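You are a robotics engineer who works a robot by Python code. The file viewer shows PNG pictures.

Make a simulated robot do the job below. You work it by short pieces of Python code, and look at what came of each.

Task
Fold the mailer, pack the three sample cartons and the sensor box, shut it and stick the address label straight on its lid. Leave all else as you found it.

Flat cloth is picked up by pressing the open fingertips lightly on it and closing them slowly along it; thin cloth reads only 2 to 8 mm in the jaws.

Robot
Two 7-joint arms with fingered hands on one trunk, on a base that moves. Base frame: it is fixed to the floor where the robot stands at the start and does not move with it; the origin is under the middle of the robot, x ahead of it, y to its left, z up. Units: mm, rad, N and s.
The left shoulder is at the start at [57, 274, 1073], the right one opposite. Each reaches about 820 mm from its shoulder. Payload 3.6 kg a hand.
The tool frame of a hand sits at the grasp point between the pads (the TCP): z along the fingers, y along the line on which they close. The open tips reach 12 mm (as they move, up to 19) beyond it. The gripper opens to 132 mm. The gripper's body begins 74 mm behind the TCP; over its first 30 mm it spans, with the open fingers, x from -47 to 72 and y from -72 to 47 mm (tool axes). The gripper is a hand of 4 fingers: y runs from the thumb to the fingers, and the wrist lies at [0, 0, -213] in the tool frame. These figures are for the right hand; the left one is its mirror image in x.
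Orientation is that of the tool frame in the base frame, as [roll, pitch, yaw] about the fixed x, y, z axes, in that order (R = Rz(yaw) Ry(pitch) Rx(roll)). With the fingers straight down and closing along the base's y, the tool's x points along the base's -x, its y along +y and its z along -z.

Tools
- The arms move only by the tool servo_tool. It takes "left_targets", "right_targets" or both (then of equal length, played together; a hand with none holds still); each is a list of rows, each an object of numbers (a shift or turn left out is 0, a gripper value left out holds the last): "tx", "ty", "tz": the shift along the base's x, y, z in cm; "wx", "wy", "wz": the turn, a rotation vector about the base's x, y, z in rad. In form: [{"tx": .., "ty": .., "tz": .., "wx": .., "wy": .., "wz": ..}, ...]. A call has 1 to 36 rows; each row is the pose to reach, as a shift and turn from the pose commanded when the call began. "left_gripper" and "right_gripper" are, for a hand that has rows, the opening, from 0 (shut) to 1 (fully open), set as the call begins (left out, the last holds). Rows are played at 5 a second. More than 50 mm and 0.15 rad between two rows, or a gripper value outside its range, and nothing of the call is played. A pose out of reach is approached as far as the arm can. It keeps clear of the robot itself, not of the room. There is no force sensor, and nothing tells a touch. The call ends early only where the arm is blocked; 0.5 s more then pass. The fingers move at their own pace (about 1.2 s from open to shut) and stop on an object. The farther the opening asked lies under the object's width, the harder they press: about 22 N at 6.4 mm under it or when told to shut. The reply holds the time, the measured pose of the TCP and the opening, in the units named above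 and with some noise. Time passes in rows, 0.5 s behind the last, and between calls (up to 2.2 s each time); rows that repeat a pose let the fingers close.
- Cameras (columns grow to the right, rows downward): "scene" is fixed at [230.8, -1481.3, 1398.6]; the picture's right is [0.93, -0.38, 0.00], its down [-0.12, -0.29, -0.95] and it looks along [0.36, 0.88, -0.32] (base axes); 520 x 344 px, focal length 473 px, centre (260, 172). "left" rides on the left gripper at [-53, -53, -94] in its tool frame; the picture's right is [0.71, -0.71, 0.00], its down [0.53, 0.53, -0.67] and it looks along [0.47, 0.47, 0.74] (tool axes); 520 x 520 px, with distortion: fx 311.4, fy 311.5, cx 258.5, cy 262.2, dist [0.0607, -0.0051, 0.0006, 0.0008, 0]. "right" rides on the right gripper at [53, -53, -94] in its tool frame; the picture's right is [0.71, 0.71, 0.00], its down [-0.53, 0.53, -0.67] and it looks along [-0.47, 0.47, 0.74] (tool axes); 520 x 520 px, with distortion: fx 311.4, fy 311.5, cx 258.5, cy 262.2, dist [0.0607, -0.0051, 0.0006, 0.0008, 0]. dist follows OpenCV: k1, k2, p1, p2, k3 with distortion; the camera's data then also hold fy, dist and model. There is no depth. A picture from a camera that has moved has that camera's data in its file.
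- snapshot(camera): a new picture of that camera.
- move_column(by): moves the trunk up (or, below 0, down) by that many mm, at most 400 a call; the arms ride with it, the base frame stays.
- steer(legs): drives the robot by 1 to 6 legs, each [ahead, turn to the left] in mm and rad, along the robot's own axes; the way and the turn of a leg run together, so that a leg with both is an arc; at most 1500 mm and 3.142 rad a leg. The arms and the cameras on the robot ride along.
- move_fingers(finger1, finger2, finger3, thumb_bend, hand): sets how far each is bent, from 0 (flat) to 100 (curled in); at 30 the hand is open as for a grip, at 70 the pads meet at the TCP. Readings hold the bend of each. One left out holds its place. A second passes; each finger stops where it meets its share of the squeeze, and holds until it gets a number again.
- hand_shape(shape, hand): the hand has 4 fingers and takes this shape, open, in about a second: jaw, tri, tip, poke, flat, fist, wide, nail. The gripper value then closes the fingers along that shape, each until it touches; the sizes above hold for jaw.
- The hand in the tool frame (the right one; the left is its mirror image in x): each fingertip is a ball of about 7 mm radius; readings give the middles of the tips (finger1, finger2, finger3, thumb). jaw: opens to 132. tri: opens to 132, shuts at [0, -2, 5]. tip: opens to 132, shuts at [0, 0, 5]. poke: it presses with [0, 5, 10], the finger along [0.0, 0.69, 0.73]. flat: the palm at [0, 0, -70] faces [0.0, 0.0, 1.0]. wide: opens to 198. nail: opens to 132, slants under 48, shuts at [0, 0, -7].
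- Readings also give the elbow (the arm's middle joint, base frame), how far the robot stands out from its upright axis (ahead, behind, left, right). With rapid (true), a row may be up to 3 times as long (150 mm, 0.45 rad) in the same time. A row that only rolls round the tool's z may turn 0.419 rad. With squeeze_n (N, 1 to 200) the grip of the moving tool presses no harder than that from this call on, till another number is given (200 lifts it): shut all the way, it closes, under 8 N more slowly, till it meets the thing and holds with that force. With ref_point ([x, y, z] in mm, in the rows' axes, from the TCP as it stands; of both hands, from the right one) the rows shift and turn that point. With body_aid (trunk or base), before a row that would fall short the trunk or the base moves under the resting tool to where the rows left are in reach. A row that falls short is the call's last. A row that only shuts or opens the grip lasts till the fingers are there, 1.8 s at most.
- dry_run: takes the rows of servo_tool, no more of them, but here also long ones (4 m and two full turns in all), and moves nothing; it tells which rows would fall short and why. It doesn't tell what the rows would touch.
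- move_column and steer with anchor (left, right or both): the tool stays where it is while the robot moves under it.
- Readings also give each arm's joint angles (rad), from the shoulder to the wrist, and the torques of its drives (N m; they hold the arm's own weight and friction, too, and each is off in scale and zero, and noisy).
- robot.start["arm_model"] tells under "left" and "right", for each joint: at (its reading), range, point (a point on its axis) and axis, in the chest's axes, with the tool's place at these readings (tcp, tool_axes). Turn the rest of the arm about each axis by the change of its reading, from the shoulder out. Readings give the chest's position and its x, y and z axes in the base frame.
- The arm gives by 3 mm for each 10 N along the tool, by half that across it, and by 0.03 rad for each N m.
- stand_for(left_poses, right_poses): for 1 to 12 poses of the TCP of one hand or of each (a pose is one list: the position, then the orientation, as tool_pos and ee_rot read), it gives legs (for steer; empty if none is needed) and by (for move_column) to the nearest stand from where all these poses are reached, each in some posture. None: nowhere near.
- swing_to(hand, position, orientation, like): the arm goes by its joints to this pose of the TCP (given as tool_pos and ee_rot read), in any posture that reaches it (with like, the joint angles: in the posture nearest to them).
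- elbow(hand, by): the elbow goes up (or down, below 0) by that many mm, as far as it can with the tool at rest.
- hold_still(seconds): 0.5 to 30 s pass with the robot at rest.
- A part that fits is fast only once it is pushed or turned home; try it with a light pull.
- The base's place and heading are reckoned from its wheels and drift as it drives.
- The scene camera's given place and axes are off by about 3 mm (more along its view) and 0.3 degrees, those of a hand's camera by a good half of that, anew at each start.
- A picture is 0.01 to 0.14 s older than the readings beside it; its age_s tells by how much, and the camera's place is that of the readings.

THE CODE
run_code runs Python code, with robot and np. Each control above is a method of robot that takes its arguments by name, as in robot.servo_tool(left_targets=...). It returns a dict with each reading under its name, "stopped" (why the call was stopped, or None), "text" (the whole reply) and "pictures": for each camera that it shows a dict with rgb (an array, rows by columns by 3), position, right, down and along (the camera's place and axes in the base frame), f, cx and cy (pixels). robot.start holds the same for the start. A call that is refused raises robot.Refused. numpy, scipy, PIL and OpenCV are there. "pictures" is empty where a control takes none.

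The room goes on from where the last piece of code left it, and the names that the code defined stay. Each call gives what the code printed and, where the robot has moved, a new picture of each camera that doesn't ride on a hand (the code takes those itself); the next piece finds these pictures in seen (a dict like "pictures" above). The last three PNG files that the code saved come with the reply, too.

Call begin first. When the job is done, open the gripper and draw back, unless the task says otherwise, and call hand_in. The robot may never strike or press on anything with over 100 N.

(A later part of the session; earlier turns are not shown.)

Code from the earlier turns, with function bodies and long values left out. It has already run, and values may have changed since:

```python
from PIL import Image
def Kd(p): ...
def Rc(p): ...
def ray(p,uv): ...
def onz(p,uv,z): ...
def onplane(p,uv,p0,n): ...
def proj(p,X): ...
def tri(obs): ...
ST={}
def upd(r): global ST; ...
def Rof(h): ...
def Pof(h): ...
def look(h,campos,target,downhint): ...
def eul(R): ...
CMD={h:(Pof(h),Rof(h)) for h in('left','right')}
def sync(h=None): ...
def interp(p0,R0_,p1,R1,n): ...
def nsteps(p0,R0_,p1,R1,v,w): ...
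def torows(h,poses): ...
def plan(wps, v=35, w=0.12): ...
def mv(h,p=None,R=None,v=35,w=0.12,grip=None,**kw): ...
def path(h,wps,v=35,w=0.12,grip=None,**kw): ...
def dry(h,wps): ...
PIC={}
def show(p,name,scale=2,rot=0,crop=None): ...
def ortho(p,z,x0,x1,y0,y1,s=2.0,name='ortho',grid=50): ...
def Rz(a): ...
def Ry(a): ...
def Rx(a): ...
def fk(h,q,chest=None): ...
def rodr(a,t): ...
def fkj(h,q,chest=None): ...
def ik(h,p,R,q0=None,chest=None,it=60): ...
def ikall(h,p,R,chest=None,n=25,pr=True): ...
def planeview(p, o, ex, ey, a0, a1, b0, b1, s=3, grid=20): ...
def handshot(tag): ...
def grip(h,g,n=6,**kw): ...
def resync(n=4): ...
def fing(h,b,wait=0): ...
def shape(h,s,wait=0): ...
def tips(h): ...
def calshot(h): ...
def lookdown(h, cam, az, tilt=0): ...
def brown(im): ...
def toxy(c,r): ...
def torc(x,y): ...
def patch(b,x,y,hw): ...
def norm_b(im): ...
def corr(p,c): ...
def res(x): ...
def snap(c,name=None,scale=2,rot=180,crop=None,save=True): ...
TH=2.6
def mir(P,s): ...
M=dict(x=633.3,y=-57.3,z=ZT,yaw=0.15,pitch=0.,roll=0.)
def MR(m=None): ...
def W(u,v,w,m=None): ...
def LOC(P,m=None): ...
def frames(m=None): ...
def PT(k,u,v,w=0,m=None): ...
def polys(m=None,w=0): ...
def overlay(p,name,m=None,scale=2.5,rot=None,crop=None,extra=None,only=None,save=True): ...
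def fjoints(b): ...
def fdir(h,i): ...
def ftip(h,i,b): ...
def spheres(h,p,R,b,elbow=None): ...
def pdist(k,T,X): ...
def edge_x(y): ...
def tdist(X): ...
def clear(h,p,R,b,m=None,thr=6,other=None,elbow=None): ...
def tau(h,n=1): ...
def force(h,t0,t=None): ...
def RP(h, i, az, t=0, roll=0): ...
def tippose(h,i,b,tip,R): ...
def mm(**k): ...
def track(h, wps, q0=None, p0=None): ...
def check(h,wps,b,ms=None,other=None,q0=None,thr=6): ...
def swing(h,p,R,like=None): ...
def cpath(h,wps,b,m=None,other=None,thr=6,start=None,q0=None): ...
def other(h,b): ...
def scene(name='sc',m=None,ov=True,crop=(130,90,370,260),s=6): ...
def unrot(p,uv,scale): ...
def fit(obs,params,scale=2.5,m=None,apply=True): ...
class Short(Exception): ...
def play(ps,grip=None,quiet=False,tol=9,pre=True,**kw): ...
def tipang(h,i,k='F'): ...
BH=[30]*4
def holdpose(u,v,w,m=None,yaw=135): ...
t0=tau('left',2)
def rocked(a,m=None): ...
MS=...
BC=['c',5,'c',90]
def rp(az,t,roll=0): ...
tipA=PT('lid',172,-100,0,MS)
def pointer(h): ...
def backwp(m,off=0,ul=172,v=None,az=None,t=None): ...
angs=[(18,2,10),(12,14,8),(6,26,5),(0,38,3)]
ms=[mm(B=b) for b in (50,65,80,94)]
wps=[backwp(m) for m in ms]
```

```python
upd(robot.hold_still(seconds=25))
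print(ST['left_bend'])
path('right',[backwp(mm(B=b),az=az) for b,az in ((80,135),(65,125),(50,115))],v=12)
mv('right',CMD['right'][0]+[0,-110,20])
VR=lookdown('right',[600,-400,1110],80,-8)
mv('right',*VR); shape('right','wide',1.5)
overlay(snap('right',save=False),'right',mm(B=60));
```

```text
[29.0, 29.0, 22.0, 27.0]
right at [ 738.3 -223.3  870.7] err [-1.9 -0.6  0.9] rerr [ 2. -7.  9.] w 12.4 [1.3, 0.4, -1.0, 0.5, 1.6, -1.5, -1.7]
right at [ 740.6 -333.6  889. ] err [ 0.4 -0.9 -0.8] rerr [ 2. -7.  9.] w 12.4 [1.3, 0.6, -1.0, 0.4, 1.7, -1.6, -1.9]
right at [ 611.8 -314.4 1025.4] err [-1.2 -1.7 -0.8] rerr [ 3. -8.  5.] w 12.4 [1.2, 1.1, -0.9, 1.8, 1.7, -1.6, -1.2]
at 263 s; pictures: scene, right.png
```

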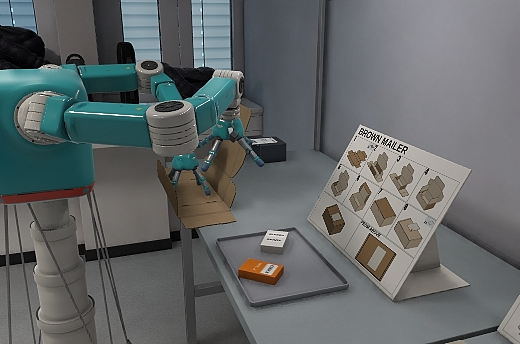

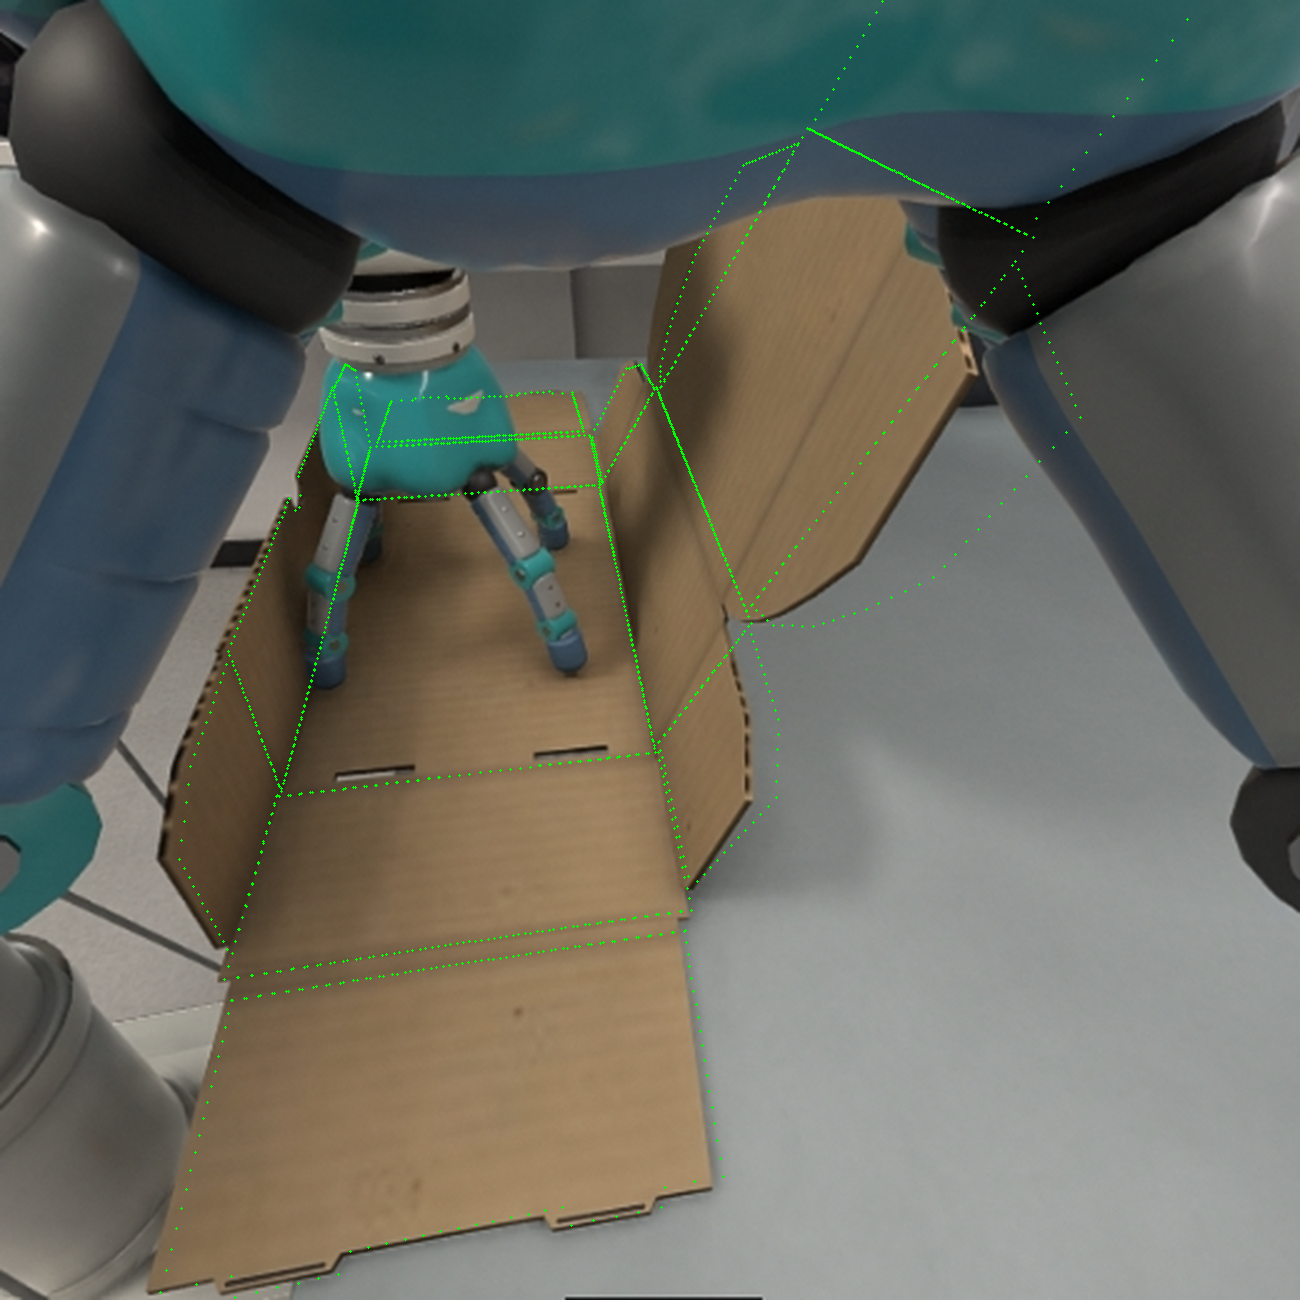

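```python
p=PIC['right']; M['B']=65
fit([(p,'iR',-71,-275.8,(150,1289)),(p,'iR',71,-275.8,(712,1186)),(p,'oR',77.8,-196.3,(688,915)),(p,'oL',77.8,196.3,(597,433)),(p,'eBR',134,-190,(746,802)),(p,'eBR',80.5,-117.7,(656,748)),(p,'B',151.7,-117.7,(725,612)),(p,'eFR',-133,-190,(165,858)),(p,'F',-150.7,-117.7,(222,652)),(p,'dR',219,-175.8,(858,562)),(p,'dR',272,-175.8,(972,375)),(p,'dR',155,-110.3,(724,608))],['x','y','yaw','F','B','lid','dR'])
overlay(p,'right');
```

```text
{'x': 566.2, 'y': -54.9, 'yaw': -2.2, 'F': 89.5, 'B': 68.9, 'lid': 2.0, 'dR': 0.9} res [ 2.1 -0.5 -0.6 -0.4 -0.2  0.2 -0.9 -0.4 -0.6  1.   0.1  1.1  0.2 -2.9 -0.9 -0.1  0.9  0.6 -0.6  1.1 -0.3  1.6  0.1  2.8]
at 263 s; pictures: right.png
```

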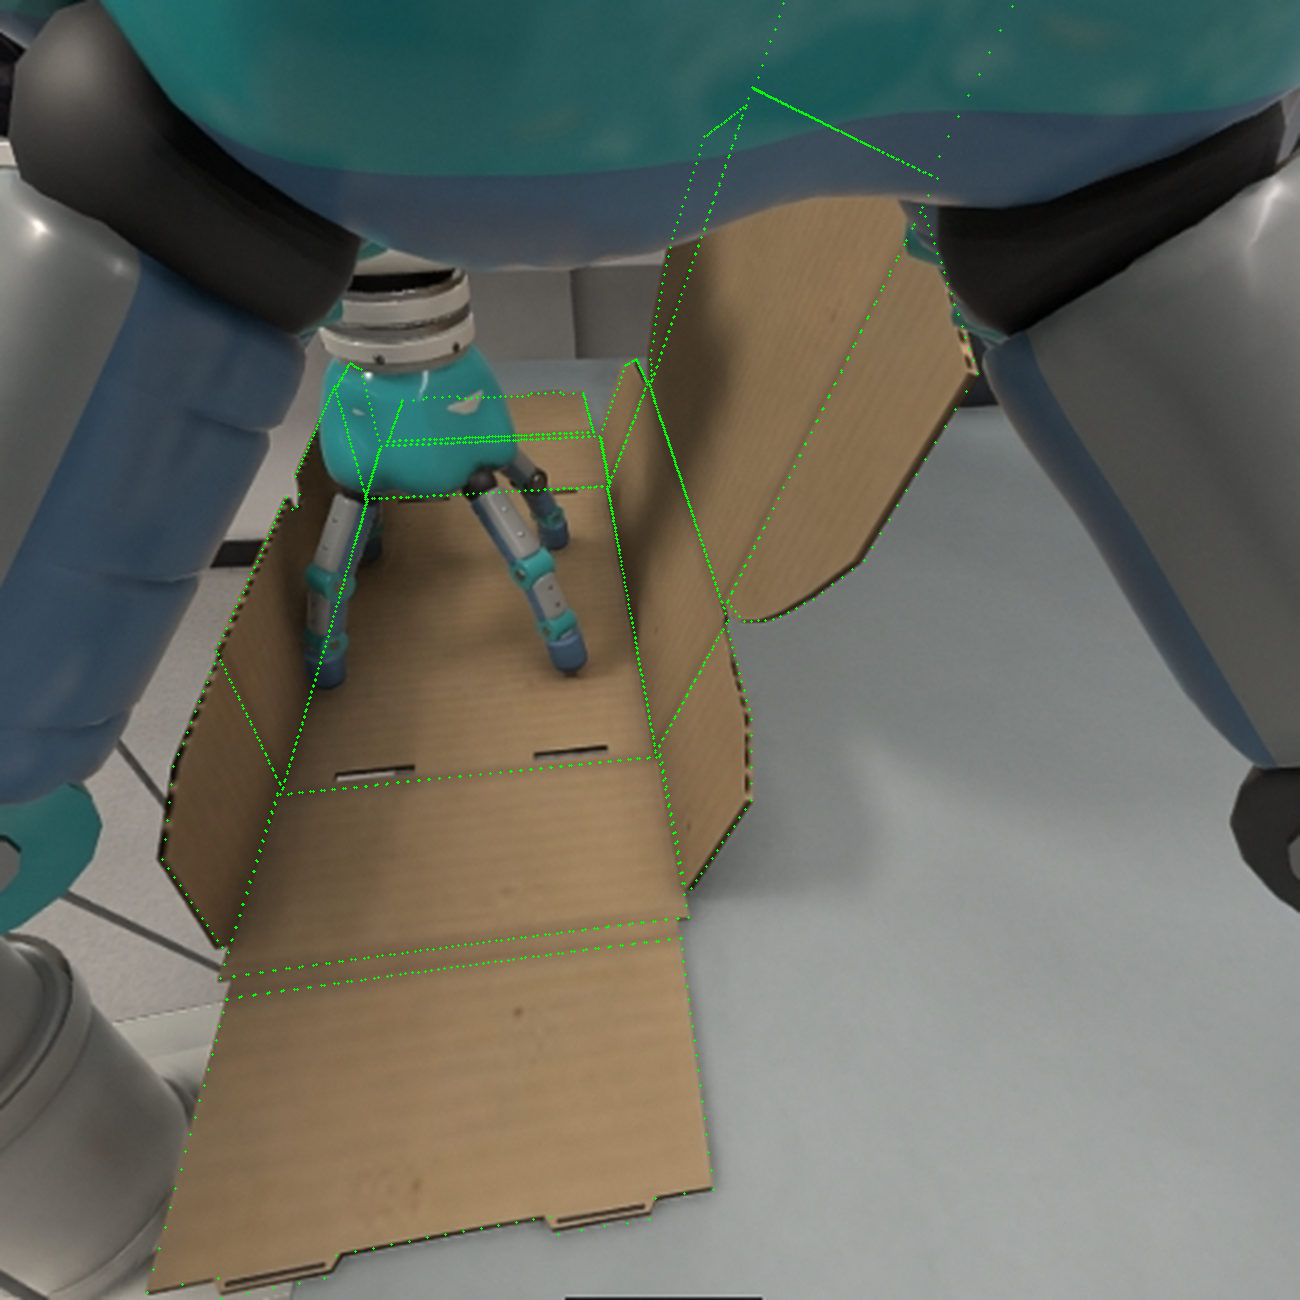

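```python
def backwp2(m,v,az,t,ul=140,off=0):
    return tippose('right',1,5,PT('B',ul,v,-TH-7.3-off,m),rp(az,t))
ms=[mm(B=69),mm(B=69),mm(B=85),mm(B=100,lid=-8),mm(B=116,lid=-24)]
wps=[backwp2(ms[0],-75,128,18,off=25),backwp2(ms[1],-75,128,18),backwp2(ms[2],-70,138,16),backwp2(ms[3],-65,145,12),backwp2(ms[4],-60,150,8)]
pre=[(wps[0][0]+[-20,-130,70],rp(100,15)),(wps[0][0]+[0,-90,0],rp(115,18))]
check('right',pre+wps,BC,[M,M]+ms,other('left',BH),thr=10)
cpath('right',pre+wps[:1],BC,None,other('left',BH))
print(clear('left',*holdpose(-15,0,10),BH,ms[-1],15), LOC(Pof('left')))
dry('right',pre+wps);
```

```text
0 [ 725.6 -336.6  929.6] e0 [1.3, 0.8, -1.1, 1.1, 1.7, -1.5, -1.3] []
1 [ 745.6 -296.6  859.6] e0 [1.3, 0.5, -1.2, 0.6, 1.7, -1.5, -1.7] []
2 [ 745.6 -206.6  859.6] e8 [1.4, 0.2, -1.2, 0.1, 1.7, -1.5, -2.1] []
3 [ 722.2 -205.7  868.6] e10 [1.4, 0.2, -1.2, 0.1, 1.7, -1.6, -2.1] ['B/f1.3 -0', 'lid/f1.2 3', 'dR/fore 10']
4 [ 718.4 -190.9  878. ] e10 [1.5, 0.1, -1.2, 0.1, 1.7, -1.6, -2.2] ['B/f1.3 0', 'lid/f1.2 5']
5 [ 711.  -178.4  885.9] e16 [1.5, 0.1, -1.2, 0.1, 1.6, -1.6, -2.2] ['B/f1.3 0', 'lid/f1.2 6', 'HAND f1.3/f2.0 39']
6 [ 699.8 -167.1  889.2] e27 [1.5, 0.0, -1.2, 0.1, 1.6, -1.6, -2.3] ['B/f1.3 0', 'lid/f1.3 6', 'tuck/fore 2', 'HAND f1.3/f2.0 21']
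clear: {(0, 'dR/f1.3'): 2.0} ik err [0, 0, 8]
['base/f0.3 -2', 'F/f1.2 1', 'B/f2.0 12', 'lid/wr-213 -3', 'tuck/wr-213 -4', 'table/f2.3 0'] [-14.7  -1.8   9.9]
right hand would fall short: row 3 (row 3: the arm is stretched; short by 17.0 mm and 0.035 rad; another posture of the arm reaches the last pose; with body_aid the robot looks for a place from which the rows are in reach)
right fingertips at the last pose, as now bent (base frame): [[647.0, -256.0, 903.0], [614.0, -115.0, 921.0], [756.0, -82.0, 906.0], [788.0, -224.0, 892.0]]
at 263 s; pictures: scene
```

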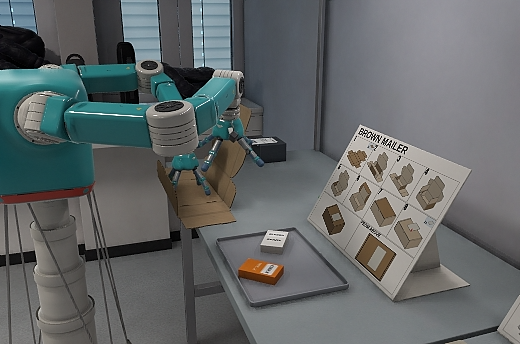

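```python
wps=[backwp2(ms[0],-88,118,22,off=20),backwp2(ms[1],-88,118,22),backwp2(ms[2],-84,122,22),backwp2(ms[3],-80,124,22),backwp2(ms[4],-76,125,20)]
pre=[(VR[0]+[40,-50,-20],rp(100,15)),(wps[0][0]+[-10,-130,60],rp(105,18)),(wps[0][0]+[0,-90,0],rp(112,22))]
check('right',pre+wps,BC,[M,M,M]+ms,other('left',BH),thr=10)
cpath('right',pre+wps[:1],BC,None,other('left',BH))
dry('right',pre+wps);
```

```text
0 [ 653.  -362.7 1006.2] e0 [1.3, 1.1, -1.1, 1.5, 1.8, -1.5, -1.1] []
1 [ 715.9 -354.7  915.4] e0 [1.2, 0.9, -1.1, 1.0, 1.8, -1.4, -1.4] []
2 [ 725.9 -314.7  855.4] e0 [1.2, 0.7, -1.2, 0.8, 1.8, -1.4, -1.7] []
3 [ 725.9 -224.7  855.4] e0 [1.3, 0.5, -1.2, 0.7, 1.8, -1.4, -1.7] []
4 [ 707.2 -224.   862.5] e0 [1.2, 0.6, -1.2, 0.9, 1.8, -1.4, -1.5] ['B/f1.3 0', 'lid/f1.2 3', 'eBR/f0.1 6', 'dR/f1.1 5']
5 [ 696.  -216.5  868.8] e0 [1.2, 0.6, -1.2, 1.0, 1.8, -1.4, -1.5] ['B/f1.3 -0', 'lid/f1.2 5', 'eBR/f0.0 7']
6 [ 682.2 -210.4  870.3] e0 [1.2, 0.6, -1.2, 1.0, 1.8, -1.4, -1.5] ['B/f1.3 0', 'lid/f1.2 6', 'eBR/f0.0 6']
7 [ 666.9 -206.2  870.2] e0 [1.2, 0.6, -1.2, 1.2, 1.7, -1.4, -1.4] ['B/f1.3 0', 'lid/f1.3 6', 'eBR/f0.0 5', 'HAND f1.3/f2.0 31']
clear: {} ik err [0, 0, 0, 0]
every row is in reach
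right fingertips at the last pose, as now bent (base frame): [[583.0, -267.0, 883.0], [616.0, -131.0, 922.0], [756.0, -156.0, 886.0], [723.0, -294.0, 851.0]]
at 263 s; pictures: scene
```

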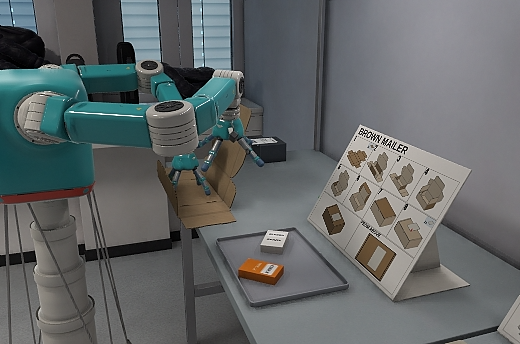

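```python
def pointer(h):
    shape(h,'poke',1.0)
    r=upd(robot.move_fingers(finger2=5,thumb_bend=90,hand=h))
    for i in range(6):
        upd(robot.hold_still(seconds=0.5))
        if ST[h+'_bend'][1]<9: break
    print(ST[h+'_bend'],ST[h+'_fingertips'])
mv('left',CMD['left'][0]+[0,0,-3],v=3); print(force('left',t0),ST['left_bend'])
path('right',pre[:1]); pointer('right')
path('right',pre[1:]+wps[:1],v=30)
path('right',wps[1:],v=8)
print(tipang('right',1,'B'),force('left',t0),ST['right_bend'],ST['left_bend'])
scene(m=ms[-1],crop=(140,70,340,240)); overlay(snap('left',save=False),'left',ms[-1],scale=2);
```

```text
left at [551.6 -56.2 862.4] err [ 0.1 -1.5  7.7] rerr [ 9.  0. -1.] w 88.8 [1.6, 0.4, -1.7, 1.6, -1.5, 1.1, 2.2]
[ 0.7  2.2 17.3] [29.0, 29.0, 22.0, 26.0]
right at [ 650.5 -364.4 1005.4] err [-2.5 -1.7 -0.8] rerr [-0. -7.  6.] w 195.9 [1.2, 1.1, -0.9, 1.5, 1.7, -1.6, -1.1]
[77.0, 22.0, 77.0, 91.0] [[19.1, 0.6, -26.8], [-0.4, 81.8, -2.0], [-19.0, 0.2, -26.8], [-0.4, 18.2, -18.0]]
right at [ 724.6 -225.7  853.2] err [-1.3 -1.  -2.2] rerr [ 5. -1.  3.] w 13.0 [1.2, 0.5, -1.0, 0.7, 1.6, -1.5, -1.7]
right at [ 668.5 -210.2  870. ] err [ 1.6 -4.  -0.2] rerr [ 11.   0. -10.] w 13.0 [1.2, 0.6, -1.1, 1.2, 1.6, -1.5, -1.4]
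(np.float64(113.0), np.float64(64.4)) [-2.3  1.1 15.3] [77.0, 4.0, 77.0, 91.0] [28.0, 26.0, 22.0, 27.0]
at 277 s; pictures: scene, sc.png, left.png
```

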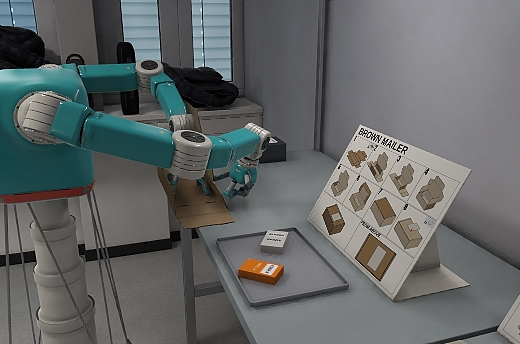

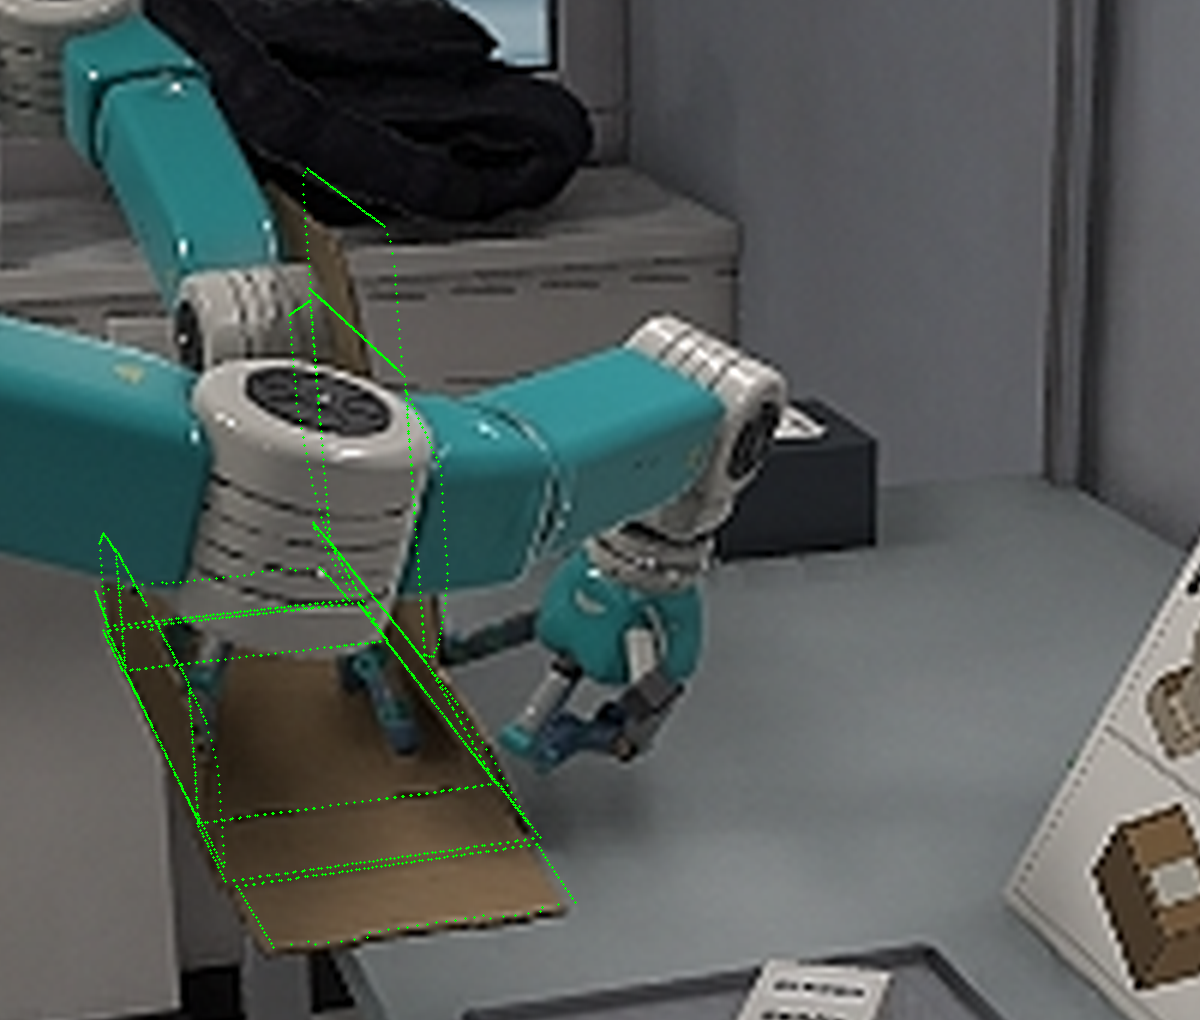

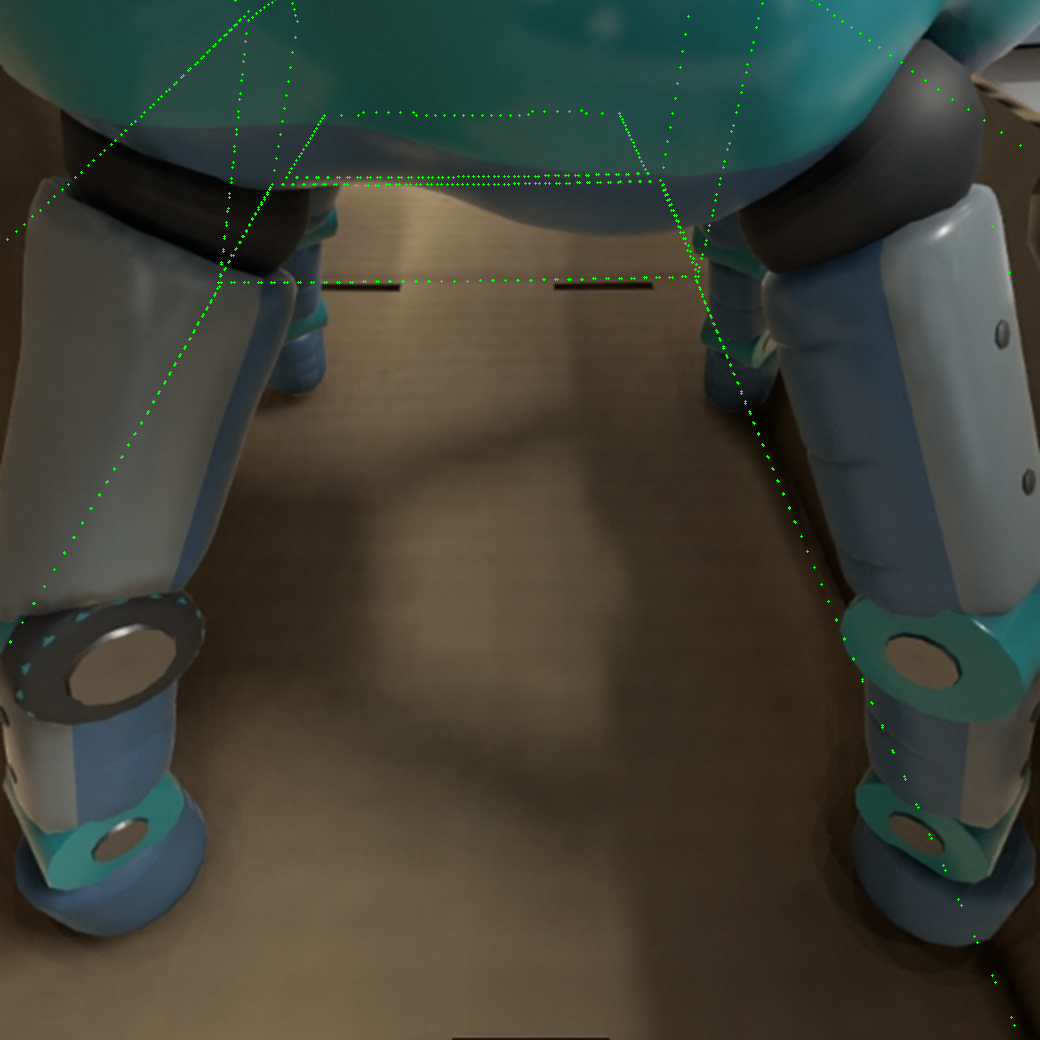

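```python
mv('right',CMD['right'][0]+[-3,0,0],quiet=True)
upd(robot.hold_still(seconds=30))
print(tipang('right',1,'B'),ST['left_bend'])
path('right',wps[-2::-1],v=12)
path('right',pre[::-1]+[VR]); shape('right','wide',1.5)
overlay(snap('right',save=False),'right',mm(B=87));
```

```text
(np.float64(117.8), np.float64(65.0)) [29.0, 27.0, 22.0, 26.0]
right at [ 725.5 -225.5  855.8] err [-0.4 -0.8  0.4] rerr [ 0. -6.  5.] w 13.0 [1.2, 0.5, -1.0, 0.7, 1.6, -1.5, -1.6]
right at [ 612.5 -316.  1025.9] err [-0.5 -3.3 -0.3] rerr [-1. -8. 10.] w 13.0 [1.3, 1.1, -1.0, 1.8, 1.7, -1.6, -1.2]
at 315 s; pictures: scene, right.png
```

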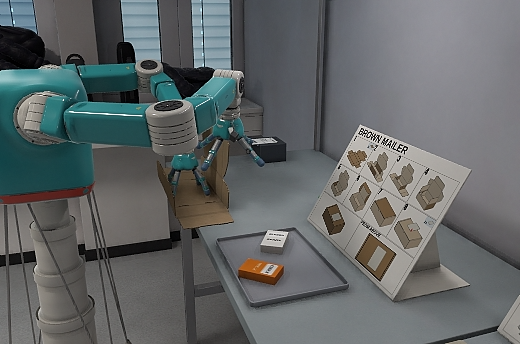

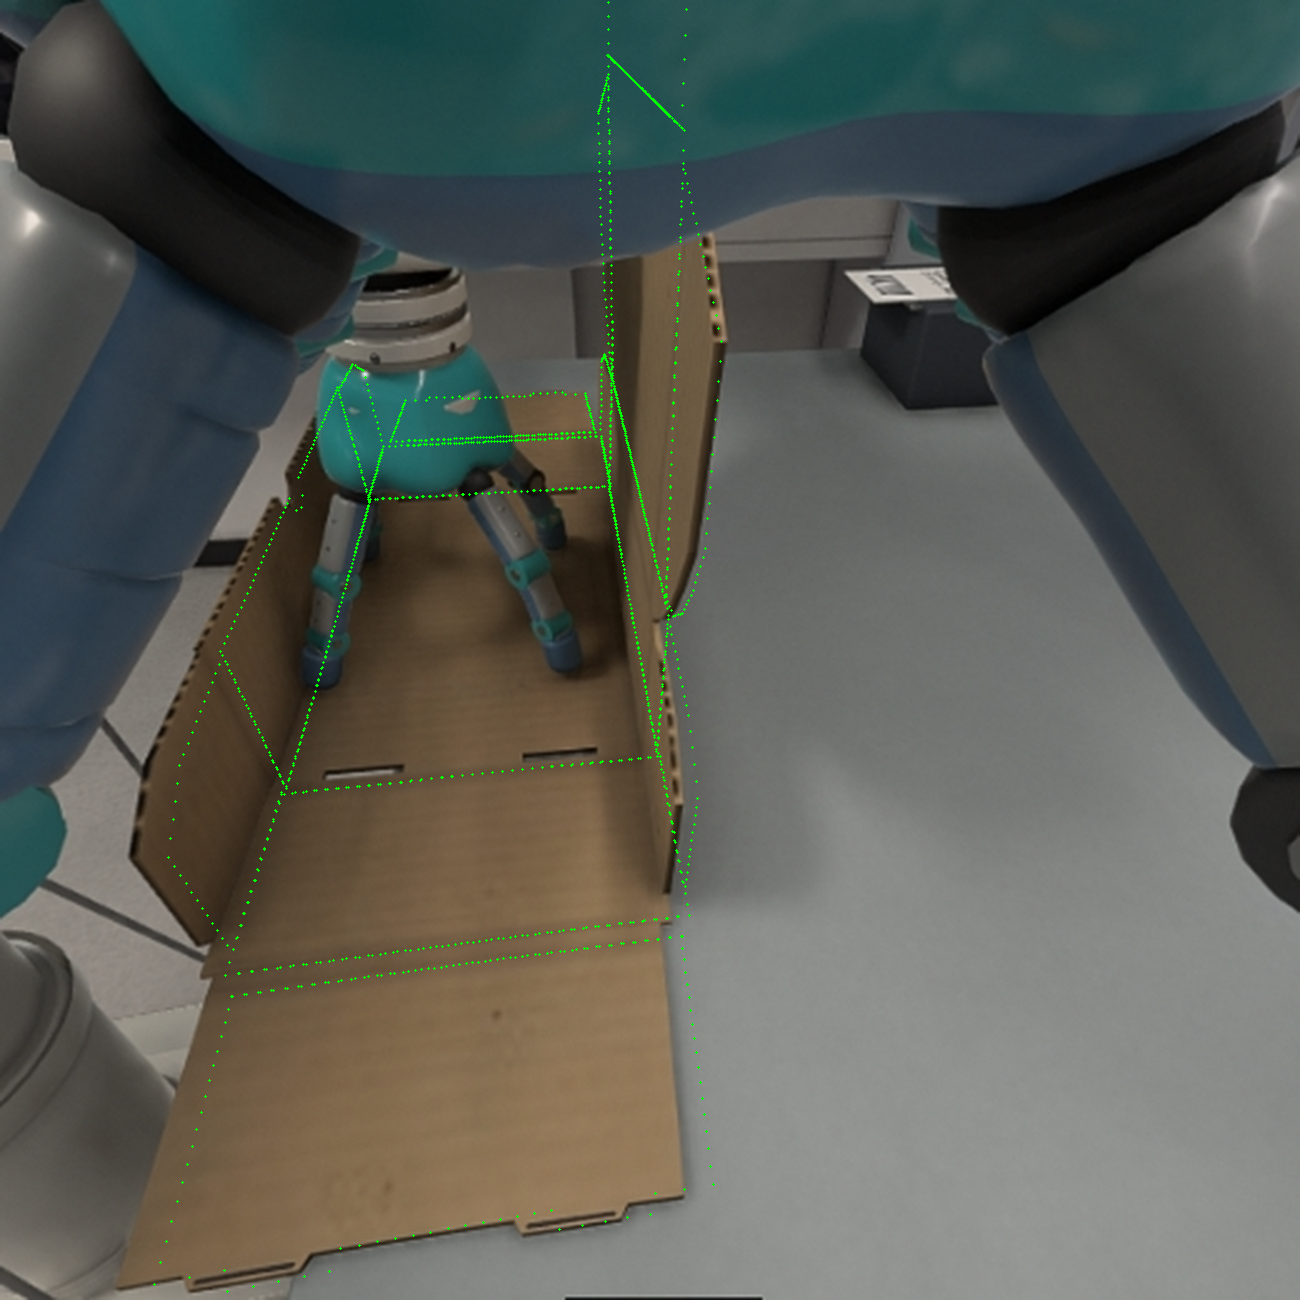

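```python
p=PIC['right']; M['B']=87
fit([(p,'iR',-71,-275.8,(118,1285)),(p,'iR',71,-275.8,(685,1194)),(p,'oR',77.8,-196.3,(670,920)),(p,'oR',-77.8,-196.3,(202,974)),(p,'oL',77.8,196.3,(603,433)),(p,'eBR',134,-190,(677,804)),(p,'B',151.7,-117.7,(655,621)),(p,'eFR',-133,-190,(137,856)),(p,'F',-150.7,-117.7,(200,650)),(p,'dR',219,-175.8,(693,555)),(p,'dR',272,-175.8,(718,342))],['x','y','yaw','F','B','lid'])
overlay(p,'right');
```

```text
{'x': 563.3, 'y': -55.2, 'yaw': -3.3, 'F': 86.7, 'B': 86.1, 'lid': 0.5} res [ 0.4  0.3  0.3 -0.3 -0.4  0.  -0.3  0.6  0.3 -0.9  0.1 -0.2  0.   0.7 -0.9 -0.6  0.8 -0.4 -0.2  0.8  0.1 -1.1]
at 315 s; pictures: right.png
```

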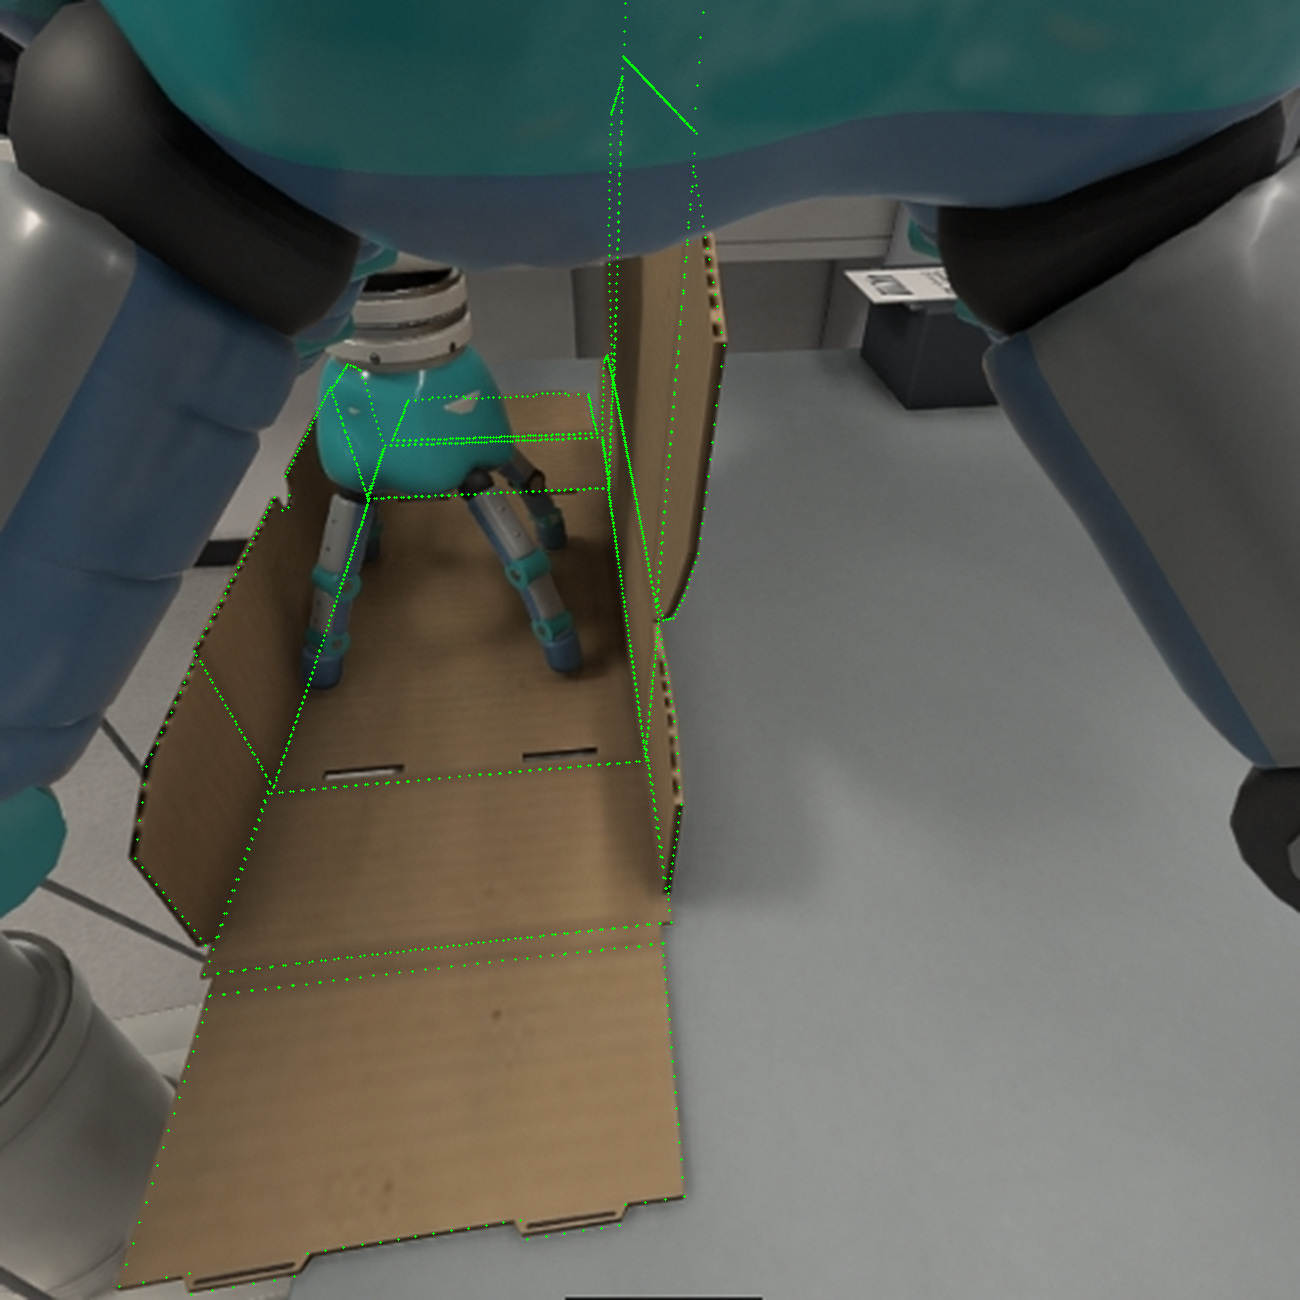

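```python
mv('left',*holdpose(-8,0,20),v=5)
BH=[46]*4
fing('left',BH,1.0)
mv('left',*holdpose(2,35,20),v=15)
t0=tau('left',3)
mv('left',*holdpose(2,35,6.5),v=4); print(force('left',t0),ST['left_bend'])
def earR(h,t):
    s=1 if h=='left' else -1
    # finger2 points to +u ; tool tilted by t, fingers pointing inward
    return MR()@Rx(-s*t)@RP(h,1,0)
def earwp(h,v,z=38,t=40,u=0):
    s=1 if h=='left' else -1; R=earR(h,t); return (W(u,s*v,z)-R@np.array([0,0,5.]),R)
oth=other('left',BH)
for b,v,z,e in [(5,160,130,0),(5,160,38,0),(30,160,38,20),(55,160,38,55),(55,130,38,87),(55,104,38,118)]:
    print(b,v,z,end=' '); check('right',[earwp('right',v,z)],['c',b,'c',b],[mm(eFR=e,eBR=e)],oth)
overlay(snap('right',save=False),'right');
```

```text
left at [555.7 -54.  872.9] err [0.4 0.7 0.2] rerr [-0. -1. -1.] w 86.6 [1.7, 0.4, -1.7, 1.6, -1.5, 1.1, 2.2]
left at [566.4 -21.3 871.3] err [-0.9 -1.  -1.4] rerr [-0. -1. -3.] w 50.8 [1.6, 0.5, -1.7, 1.6, -1.5, 1.1, 2.2]
left at [567.9 -22.  865.8] err [ 0.6 -1.7  6.6] rerr [-4.  1. -4.] w 51.3 [1.6, 0.5, -1.7, 1.6, -1.5, 1.1, 2.2]
[-1.7  3.2 16.9] [46.0, 46.0, 46.0, 46.0]
5 160 130 0 [ 553.8 -218.1  986.6] e0 [1.1, 1.3, -1.1, 2.1, 1.9, -0.9, 1.0] ['dR/f1.1 -6']
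5 160 38 0 [ 553.8 -218.1  894.6] e0 [1.0, 1.2, -1.2, 2.0, 1.7, -0.8, 0.9] ['eFR/f3.1 -5', 'eBR/f1.1 -6']
30 160 38 0 [ 553.8 -218.1  894.6] e0 [1.0, 1.2, -1.2, 2.0, 1.7, -0.8, 0.9] ['eFR/f3.1 -3', 'eBR/f1.1 -3']
55 160 38 0 [ 553.8 -218.1  894.6] e0 [1.0, 1.2, -1.2, 2.0, 1.7, -0.8, 0.9] ['eFR/f3.3 -1', 'eBR/f1.3 -1']
55 130 38 0 [ 555.5 -188.2  894.6] e0 [1.0, 1.1, -1.2, 2.0, 1.7, -0.8, 1.0] ['eFR/f3.3 1', 'eBR/f1.3 1']
55 104 38 0 [ 557.  -162.2  894.6] e0 [1.0, 1.0, -1.2, 2.0, 1.6, -0.8, 1.1] ['eFR/f3.2 1', 'eBR/f1.2 1']
at 322 s; pictures: scene, right.png
```

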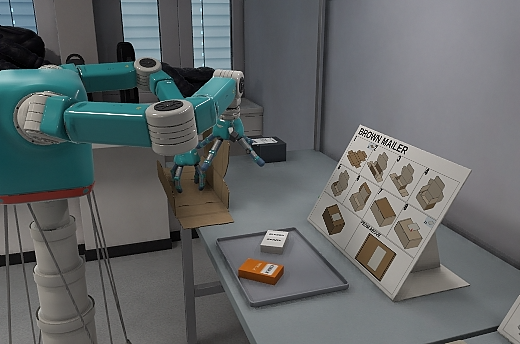

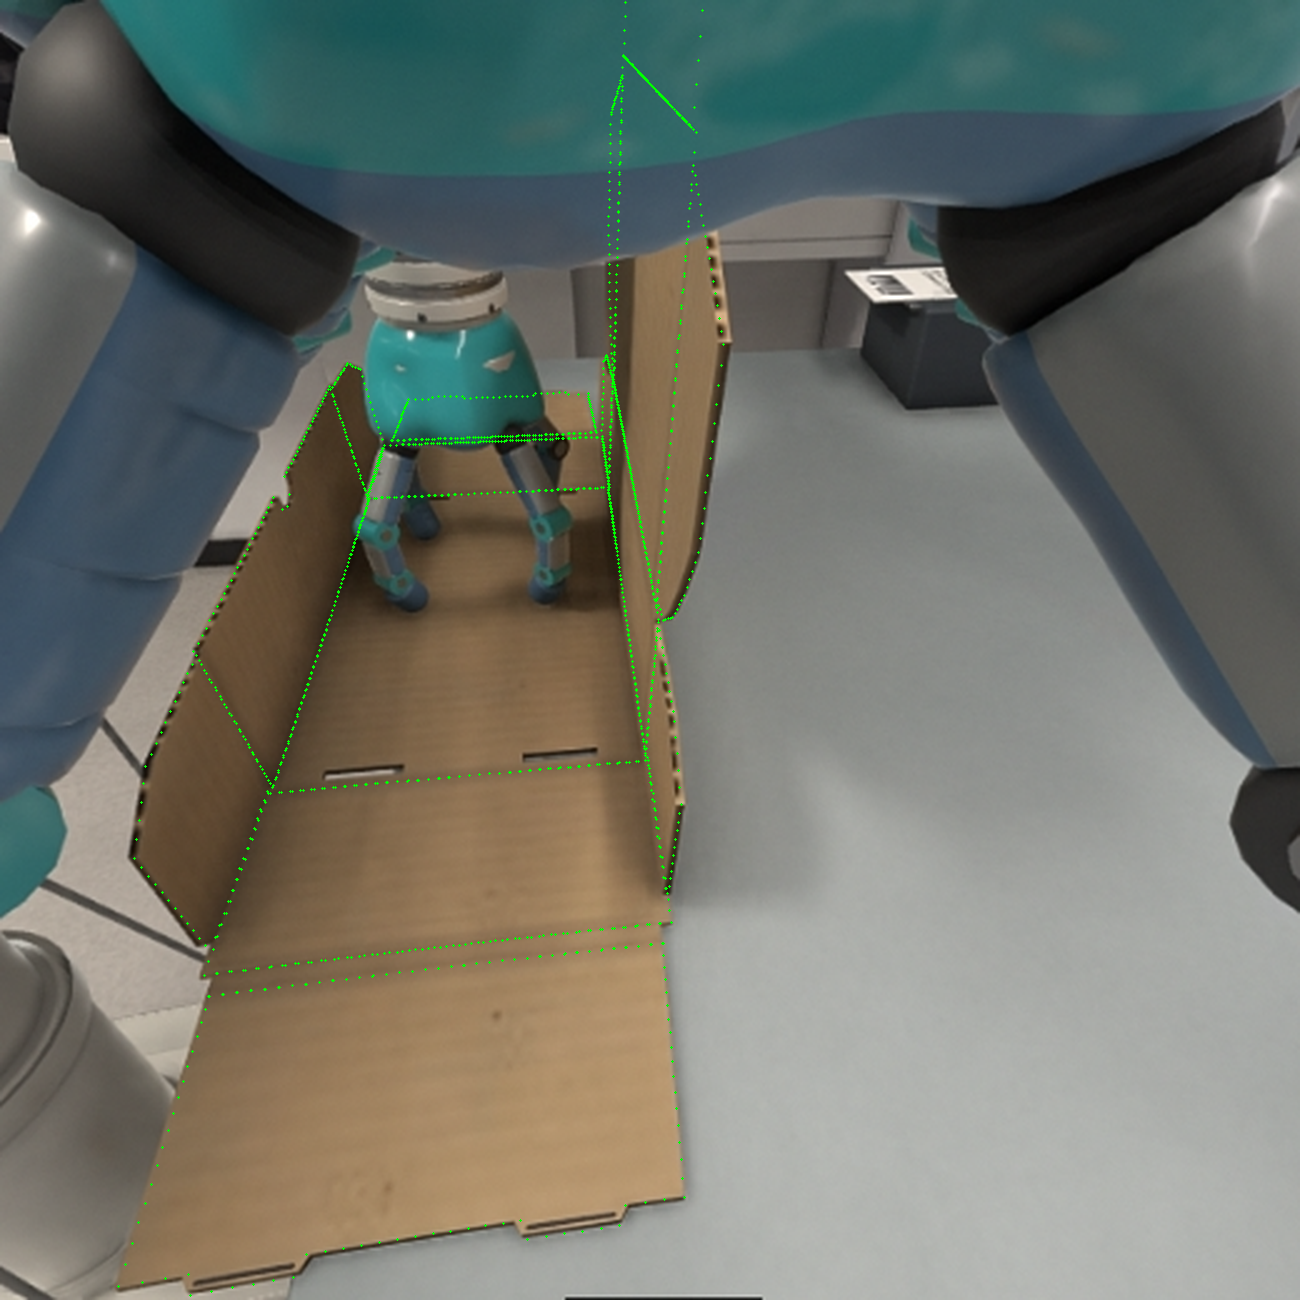

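```python
def waitf(h,b,n=8,tol=4):
    for i in range(n):
        if all(x is None or abs(x-y)<=tol for x,y in zip(b,ST[h+'_bend'])): break
        upd(robot.hold_still(seconds=0.5))
    print(h,'bend',ST[h+'_bend'])
def fset(h,b,wait=True,n=8):
    a={k:float(v) for k,v in zip(('finger1','finger2','finger3','thumb_bend'),b) if v is not None}
    upd(robot.move_fingers(hand=h,**a))
    if wait: waitf(h,b,n)
BE=['c',0,'c',0]
pre=[earwp('right',270,150),earwp('right',235,40),earwp('right',200,34)]
cpath('right',pre,[0,0,0,0],None,oth); cpath('right',pre+[earwp('right',162,34)],BE,None,oth)
path('right',pre[:1]); shape('right','poke',1.0); fset('right',[None,0,None,0],n=12)
path('right',pre[1:],v=25)
path('right',[earwp('right',162,34)],v=12)
scene(crop=(140,120,300,240),s=7)
```

```text
clear: {(1, 'table/f2.3'): -15.0, (2, 'table/f2.3'): -21.0, (2, 'iR/f2.1'): 3.0} ik err [0, 0, 0]
clear: {(3, 'eFR/f3.1'): -5.0, (3, 'eBR/f1.1'): -6.0} ik err [0, 0, 0, 0]
right at [ 546.6 -328.4 1006.4] err [-0.7 -0.5 -0.2] rerr [-1. -4.  2.] w 195.7 [0.9, 1.5, -0.9, 2.0, 2.2, -1.0, 0.6]
right bend [77.0, 0.0, 77.0, 12.0]
right at [ 550.3 -259.8  888.7] err [-1.1 -1.8 -1.9] rerr [-1. -3.  7.] w 90.0 [0.9, 1.2, -1.1, 2.0, 1.8, -0.8, 0.7]
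right at [ 552.8 -221.1  889.4] err [-0.8 -1.  -1.2] rerr [-0. -4.  4.] w 90.1 [0.9, 1.1, -1.1, 2.0, 1.7, -0.8, 0.9]
at 340 s; pictures: scene, sc.png
```

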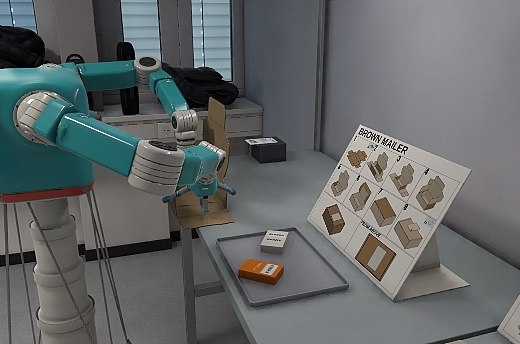

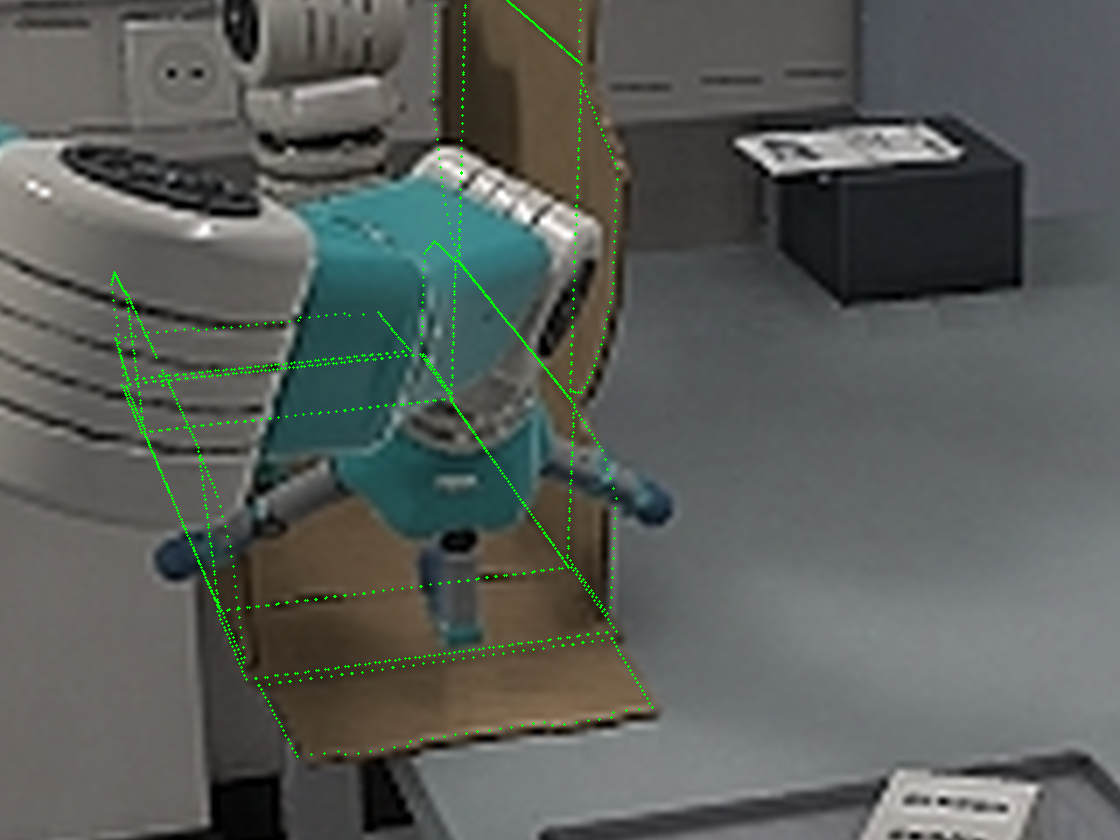

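```python
fset('right',[None,30,None,30]); fset('right',[None,54,None,54])
print(LOC(tips('right')))
a=overlay(snap('scene',save=False),'sc',mm(eFR=55,eBR=55),scale=7,crop=(150,140,270,240),save=False)
path('right',[earwp('right',104,36)],v=10)
print(LOC(tips('right')),ST['right_bend'])
upd(robot.hold_still(seconds=6))
b=overlay(snap('scene',save=False),'sc',mm(eFR=115,eBR=115),scale=7,crop=(150,140,270,240),save=False)
Image.fromarray(np.hstack([a,b])).save('sc.png')
overlay(snap('left',save=False),'left',mm(eFR=115,eBR=115),scale=2)
path('right',[earwp('right',190,40),earwp('right',260,130),VR],v=25)
shape('right','wide',2)
overlay(snap('right',save=False),'right',mm(eFR=80,eBR=80));
```

```text
right bend [77.0, 27.0, 77.0, 32.0]
right bend [77.0, 32.0, 77.0, 50.0]
[[  -1.1 -169.6   71.3]
 [  68.5 -164.    33.3]
 [  -0.9 -199.7   46.9]
 [ -61.5 -163.1   31. ]]
right at [ 553.9 -166.2  891.9] err [-3.1 -4.  -0.7] rerr [-7.  2.  4.] w 56.3 [1.0, 1.0, -1.2, 2.0, 1.6, -0.8, 1.1]
[[  -3.  -113.    72.5]
 [  66.5 -107.8   35.2]
 [  -3.  -143.1   48.2]
 [ -61.7 -105.8   32.4]] [77.0, 32.0, 77.0, 51.0]
right at [ 612.4 -312.2 1025.5] err [-0.6  0.5 -0.7] rerr [ 1. -5.  9.] w 44.8 [1.2, 1.1, -0.9, 1.8, 1.7, -1.6, -1.2]
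at 366 s; pictures: scene, sc.png, left.png, right.png
```

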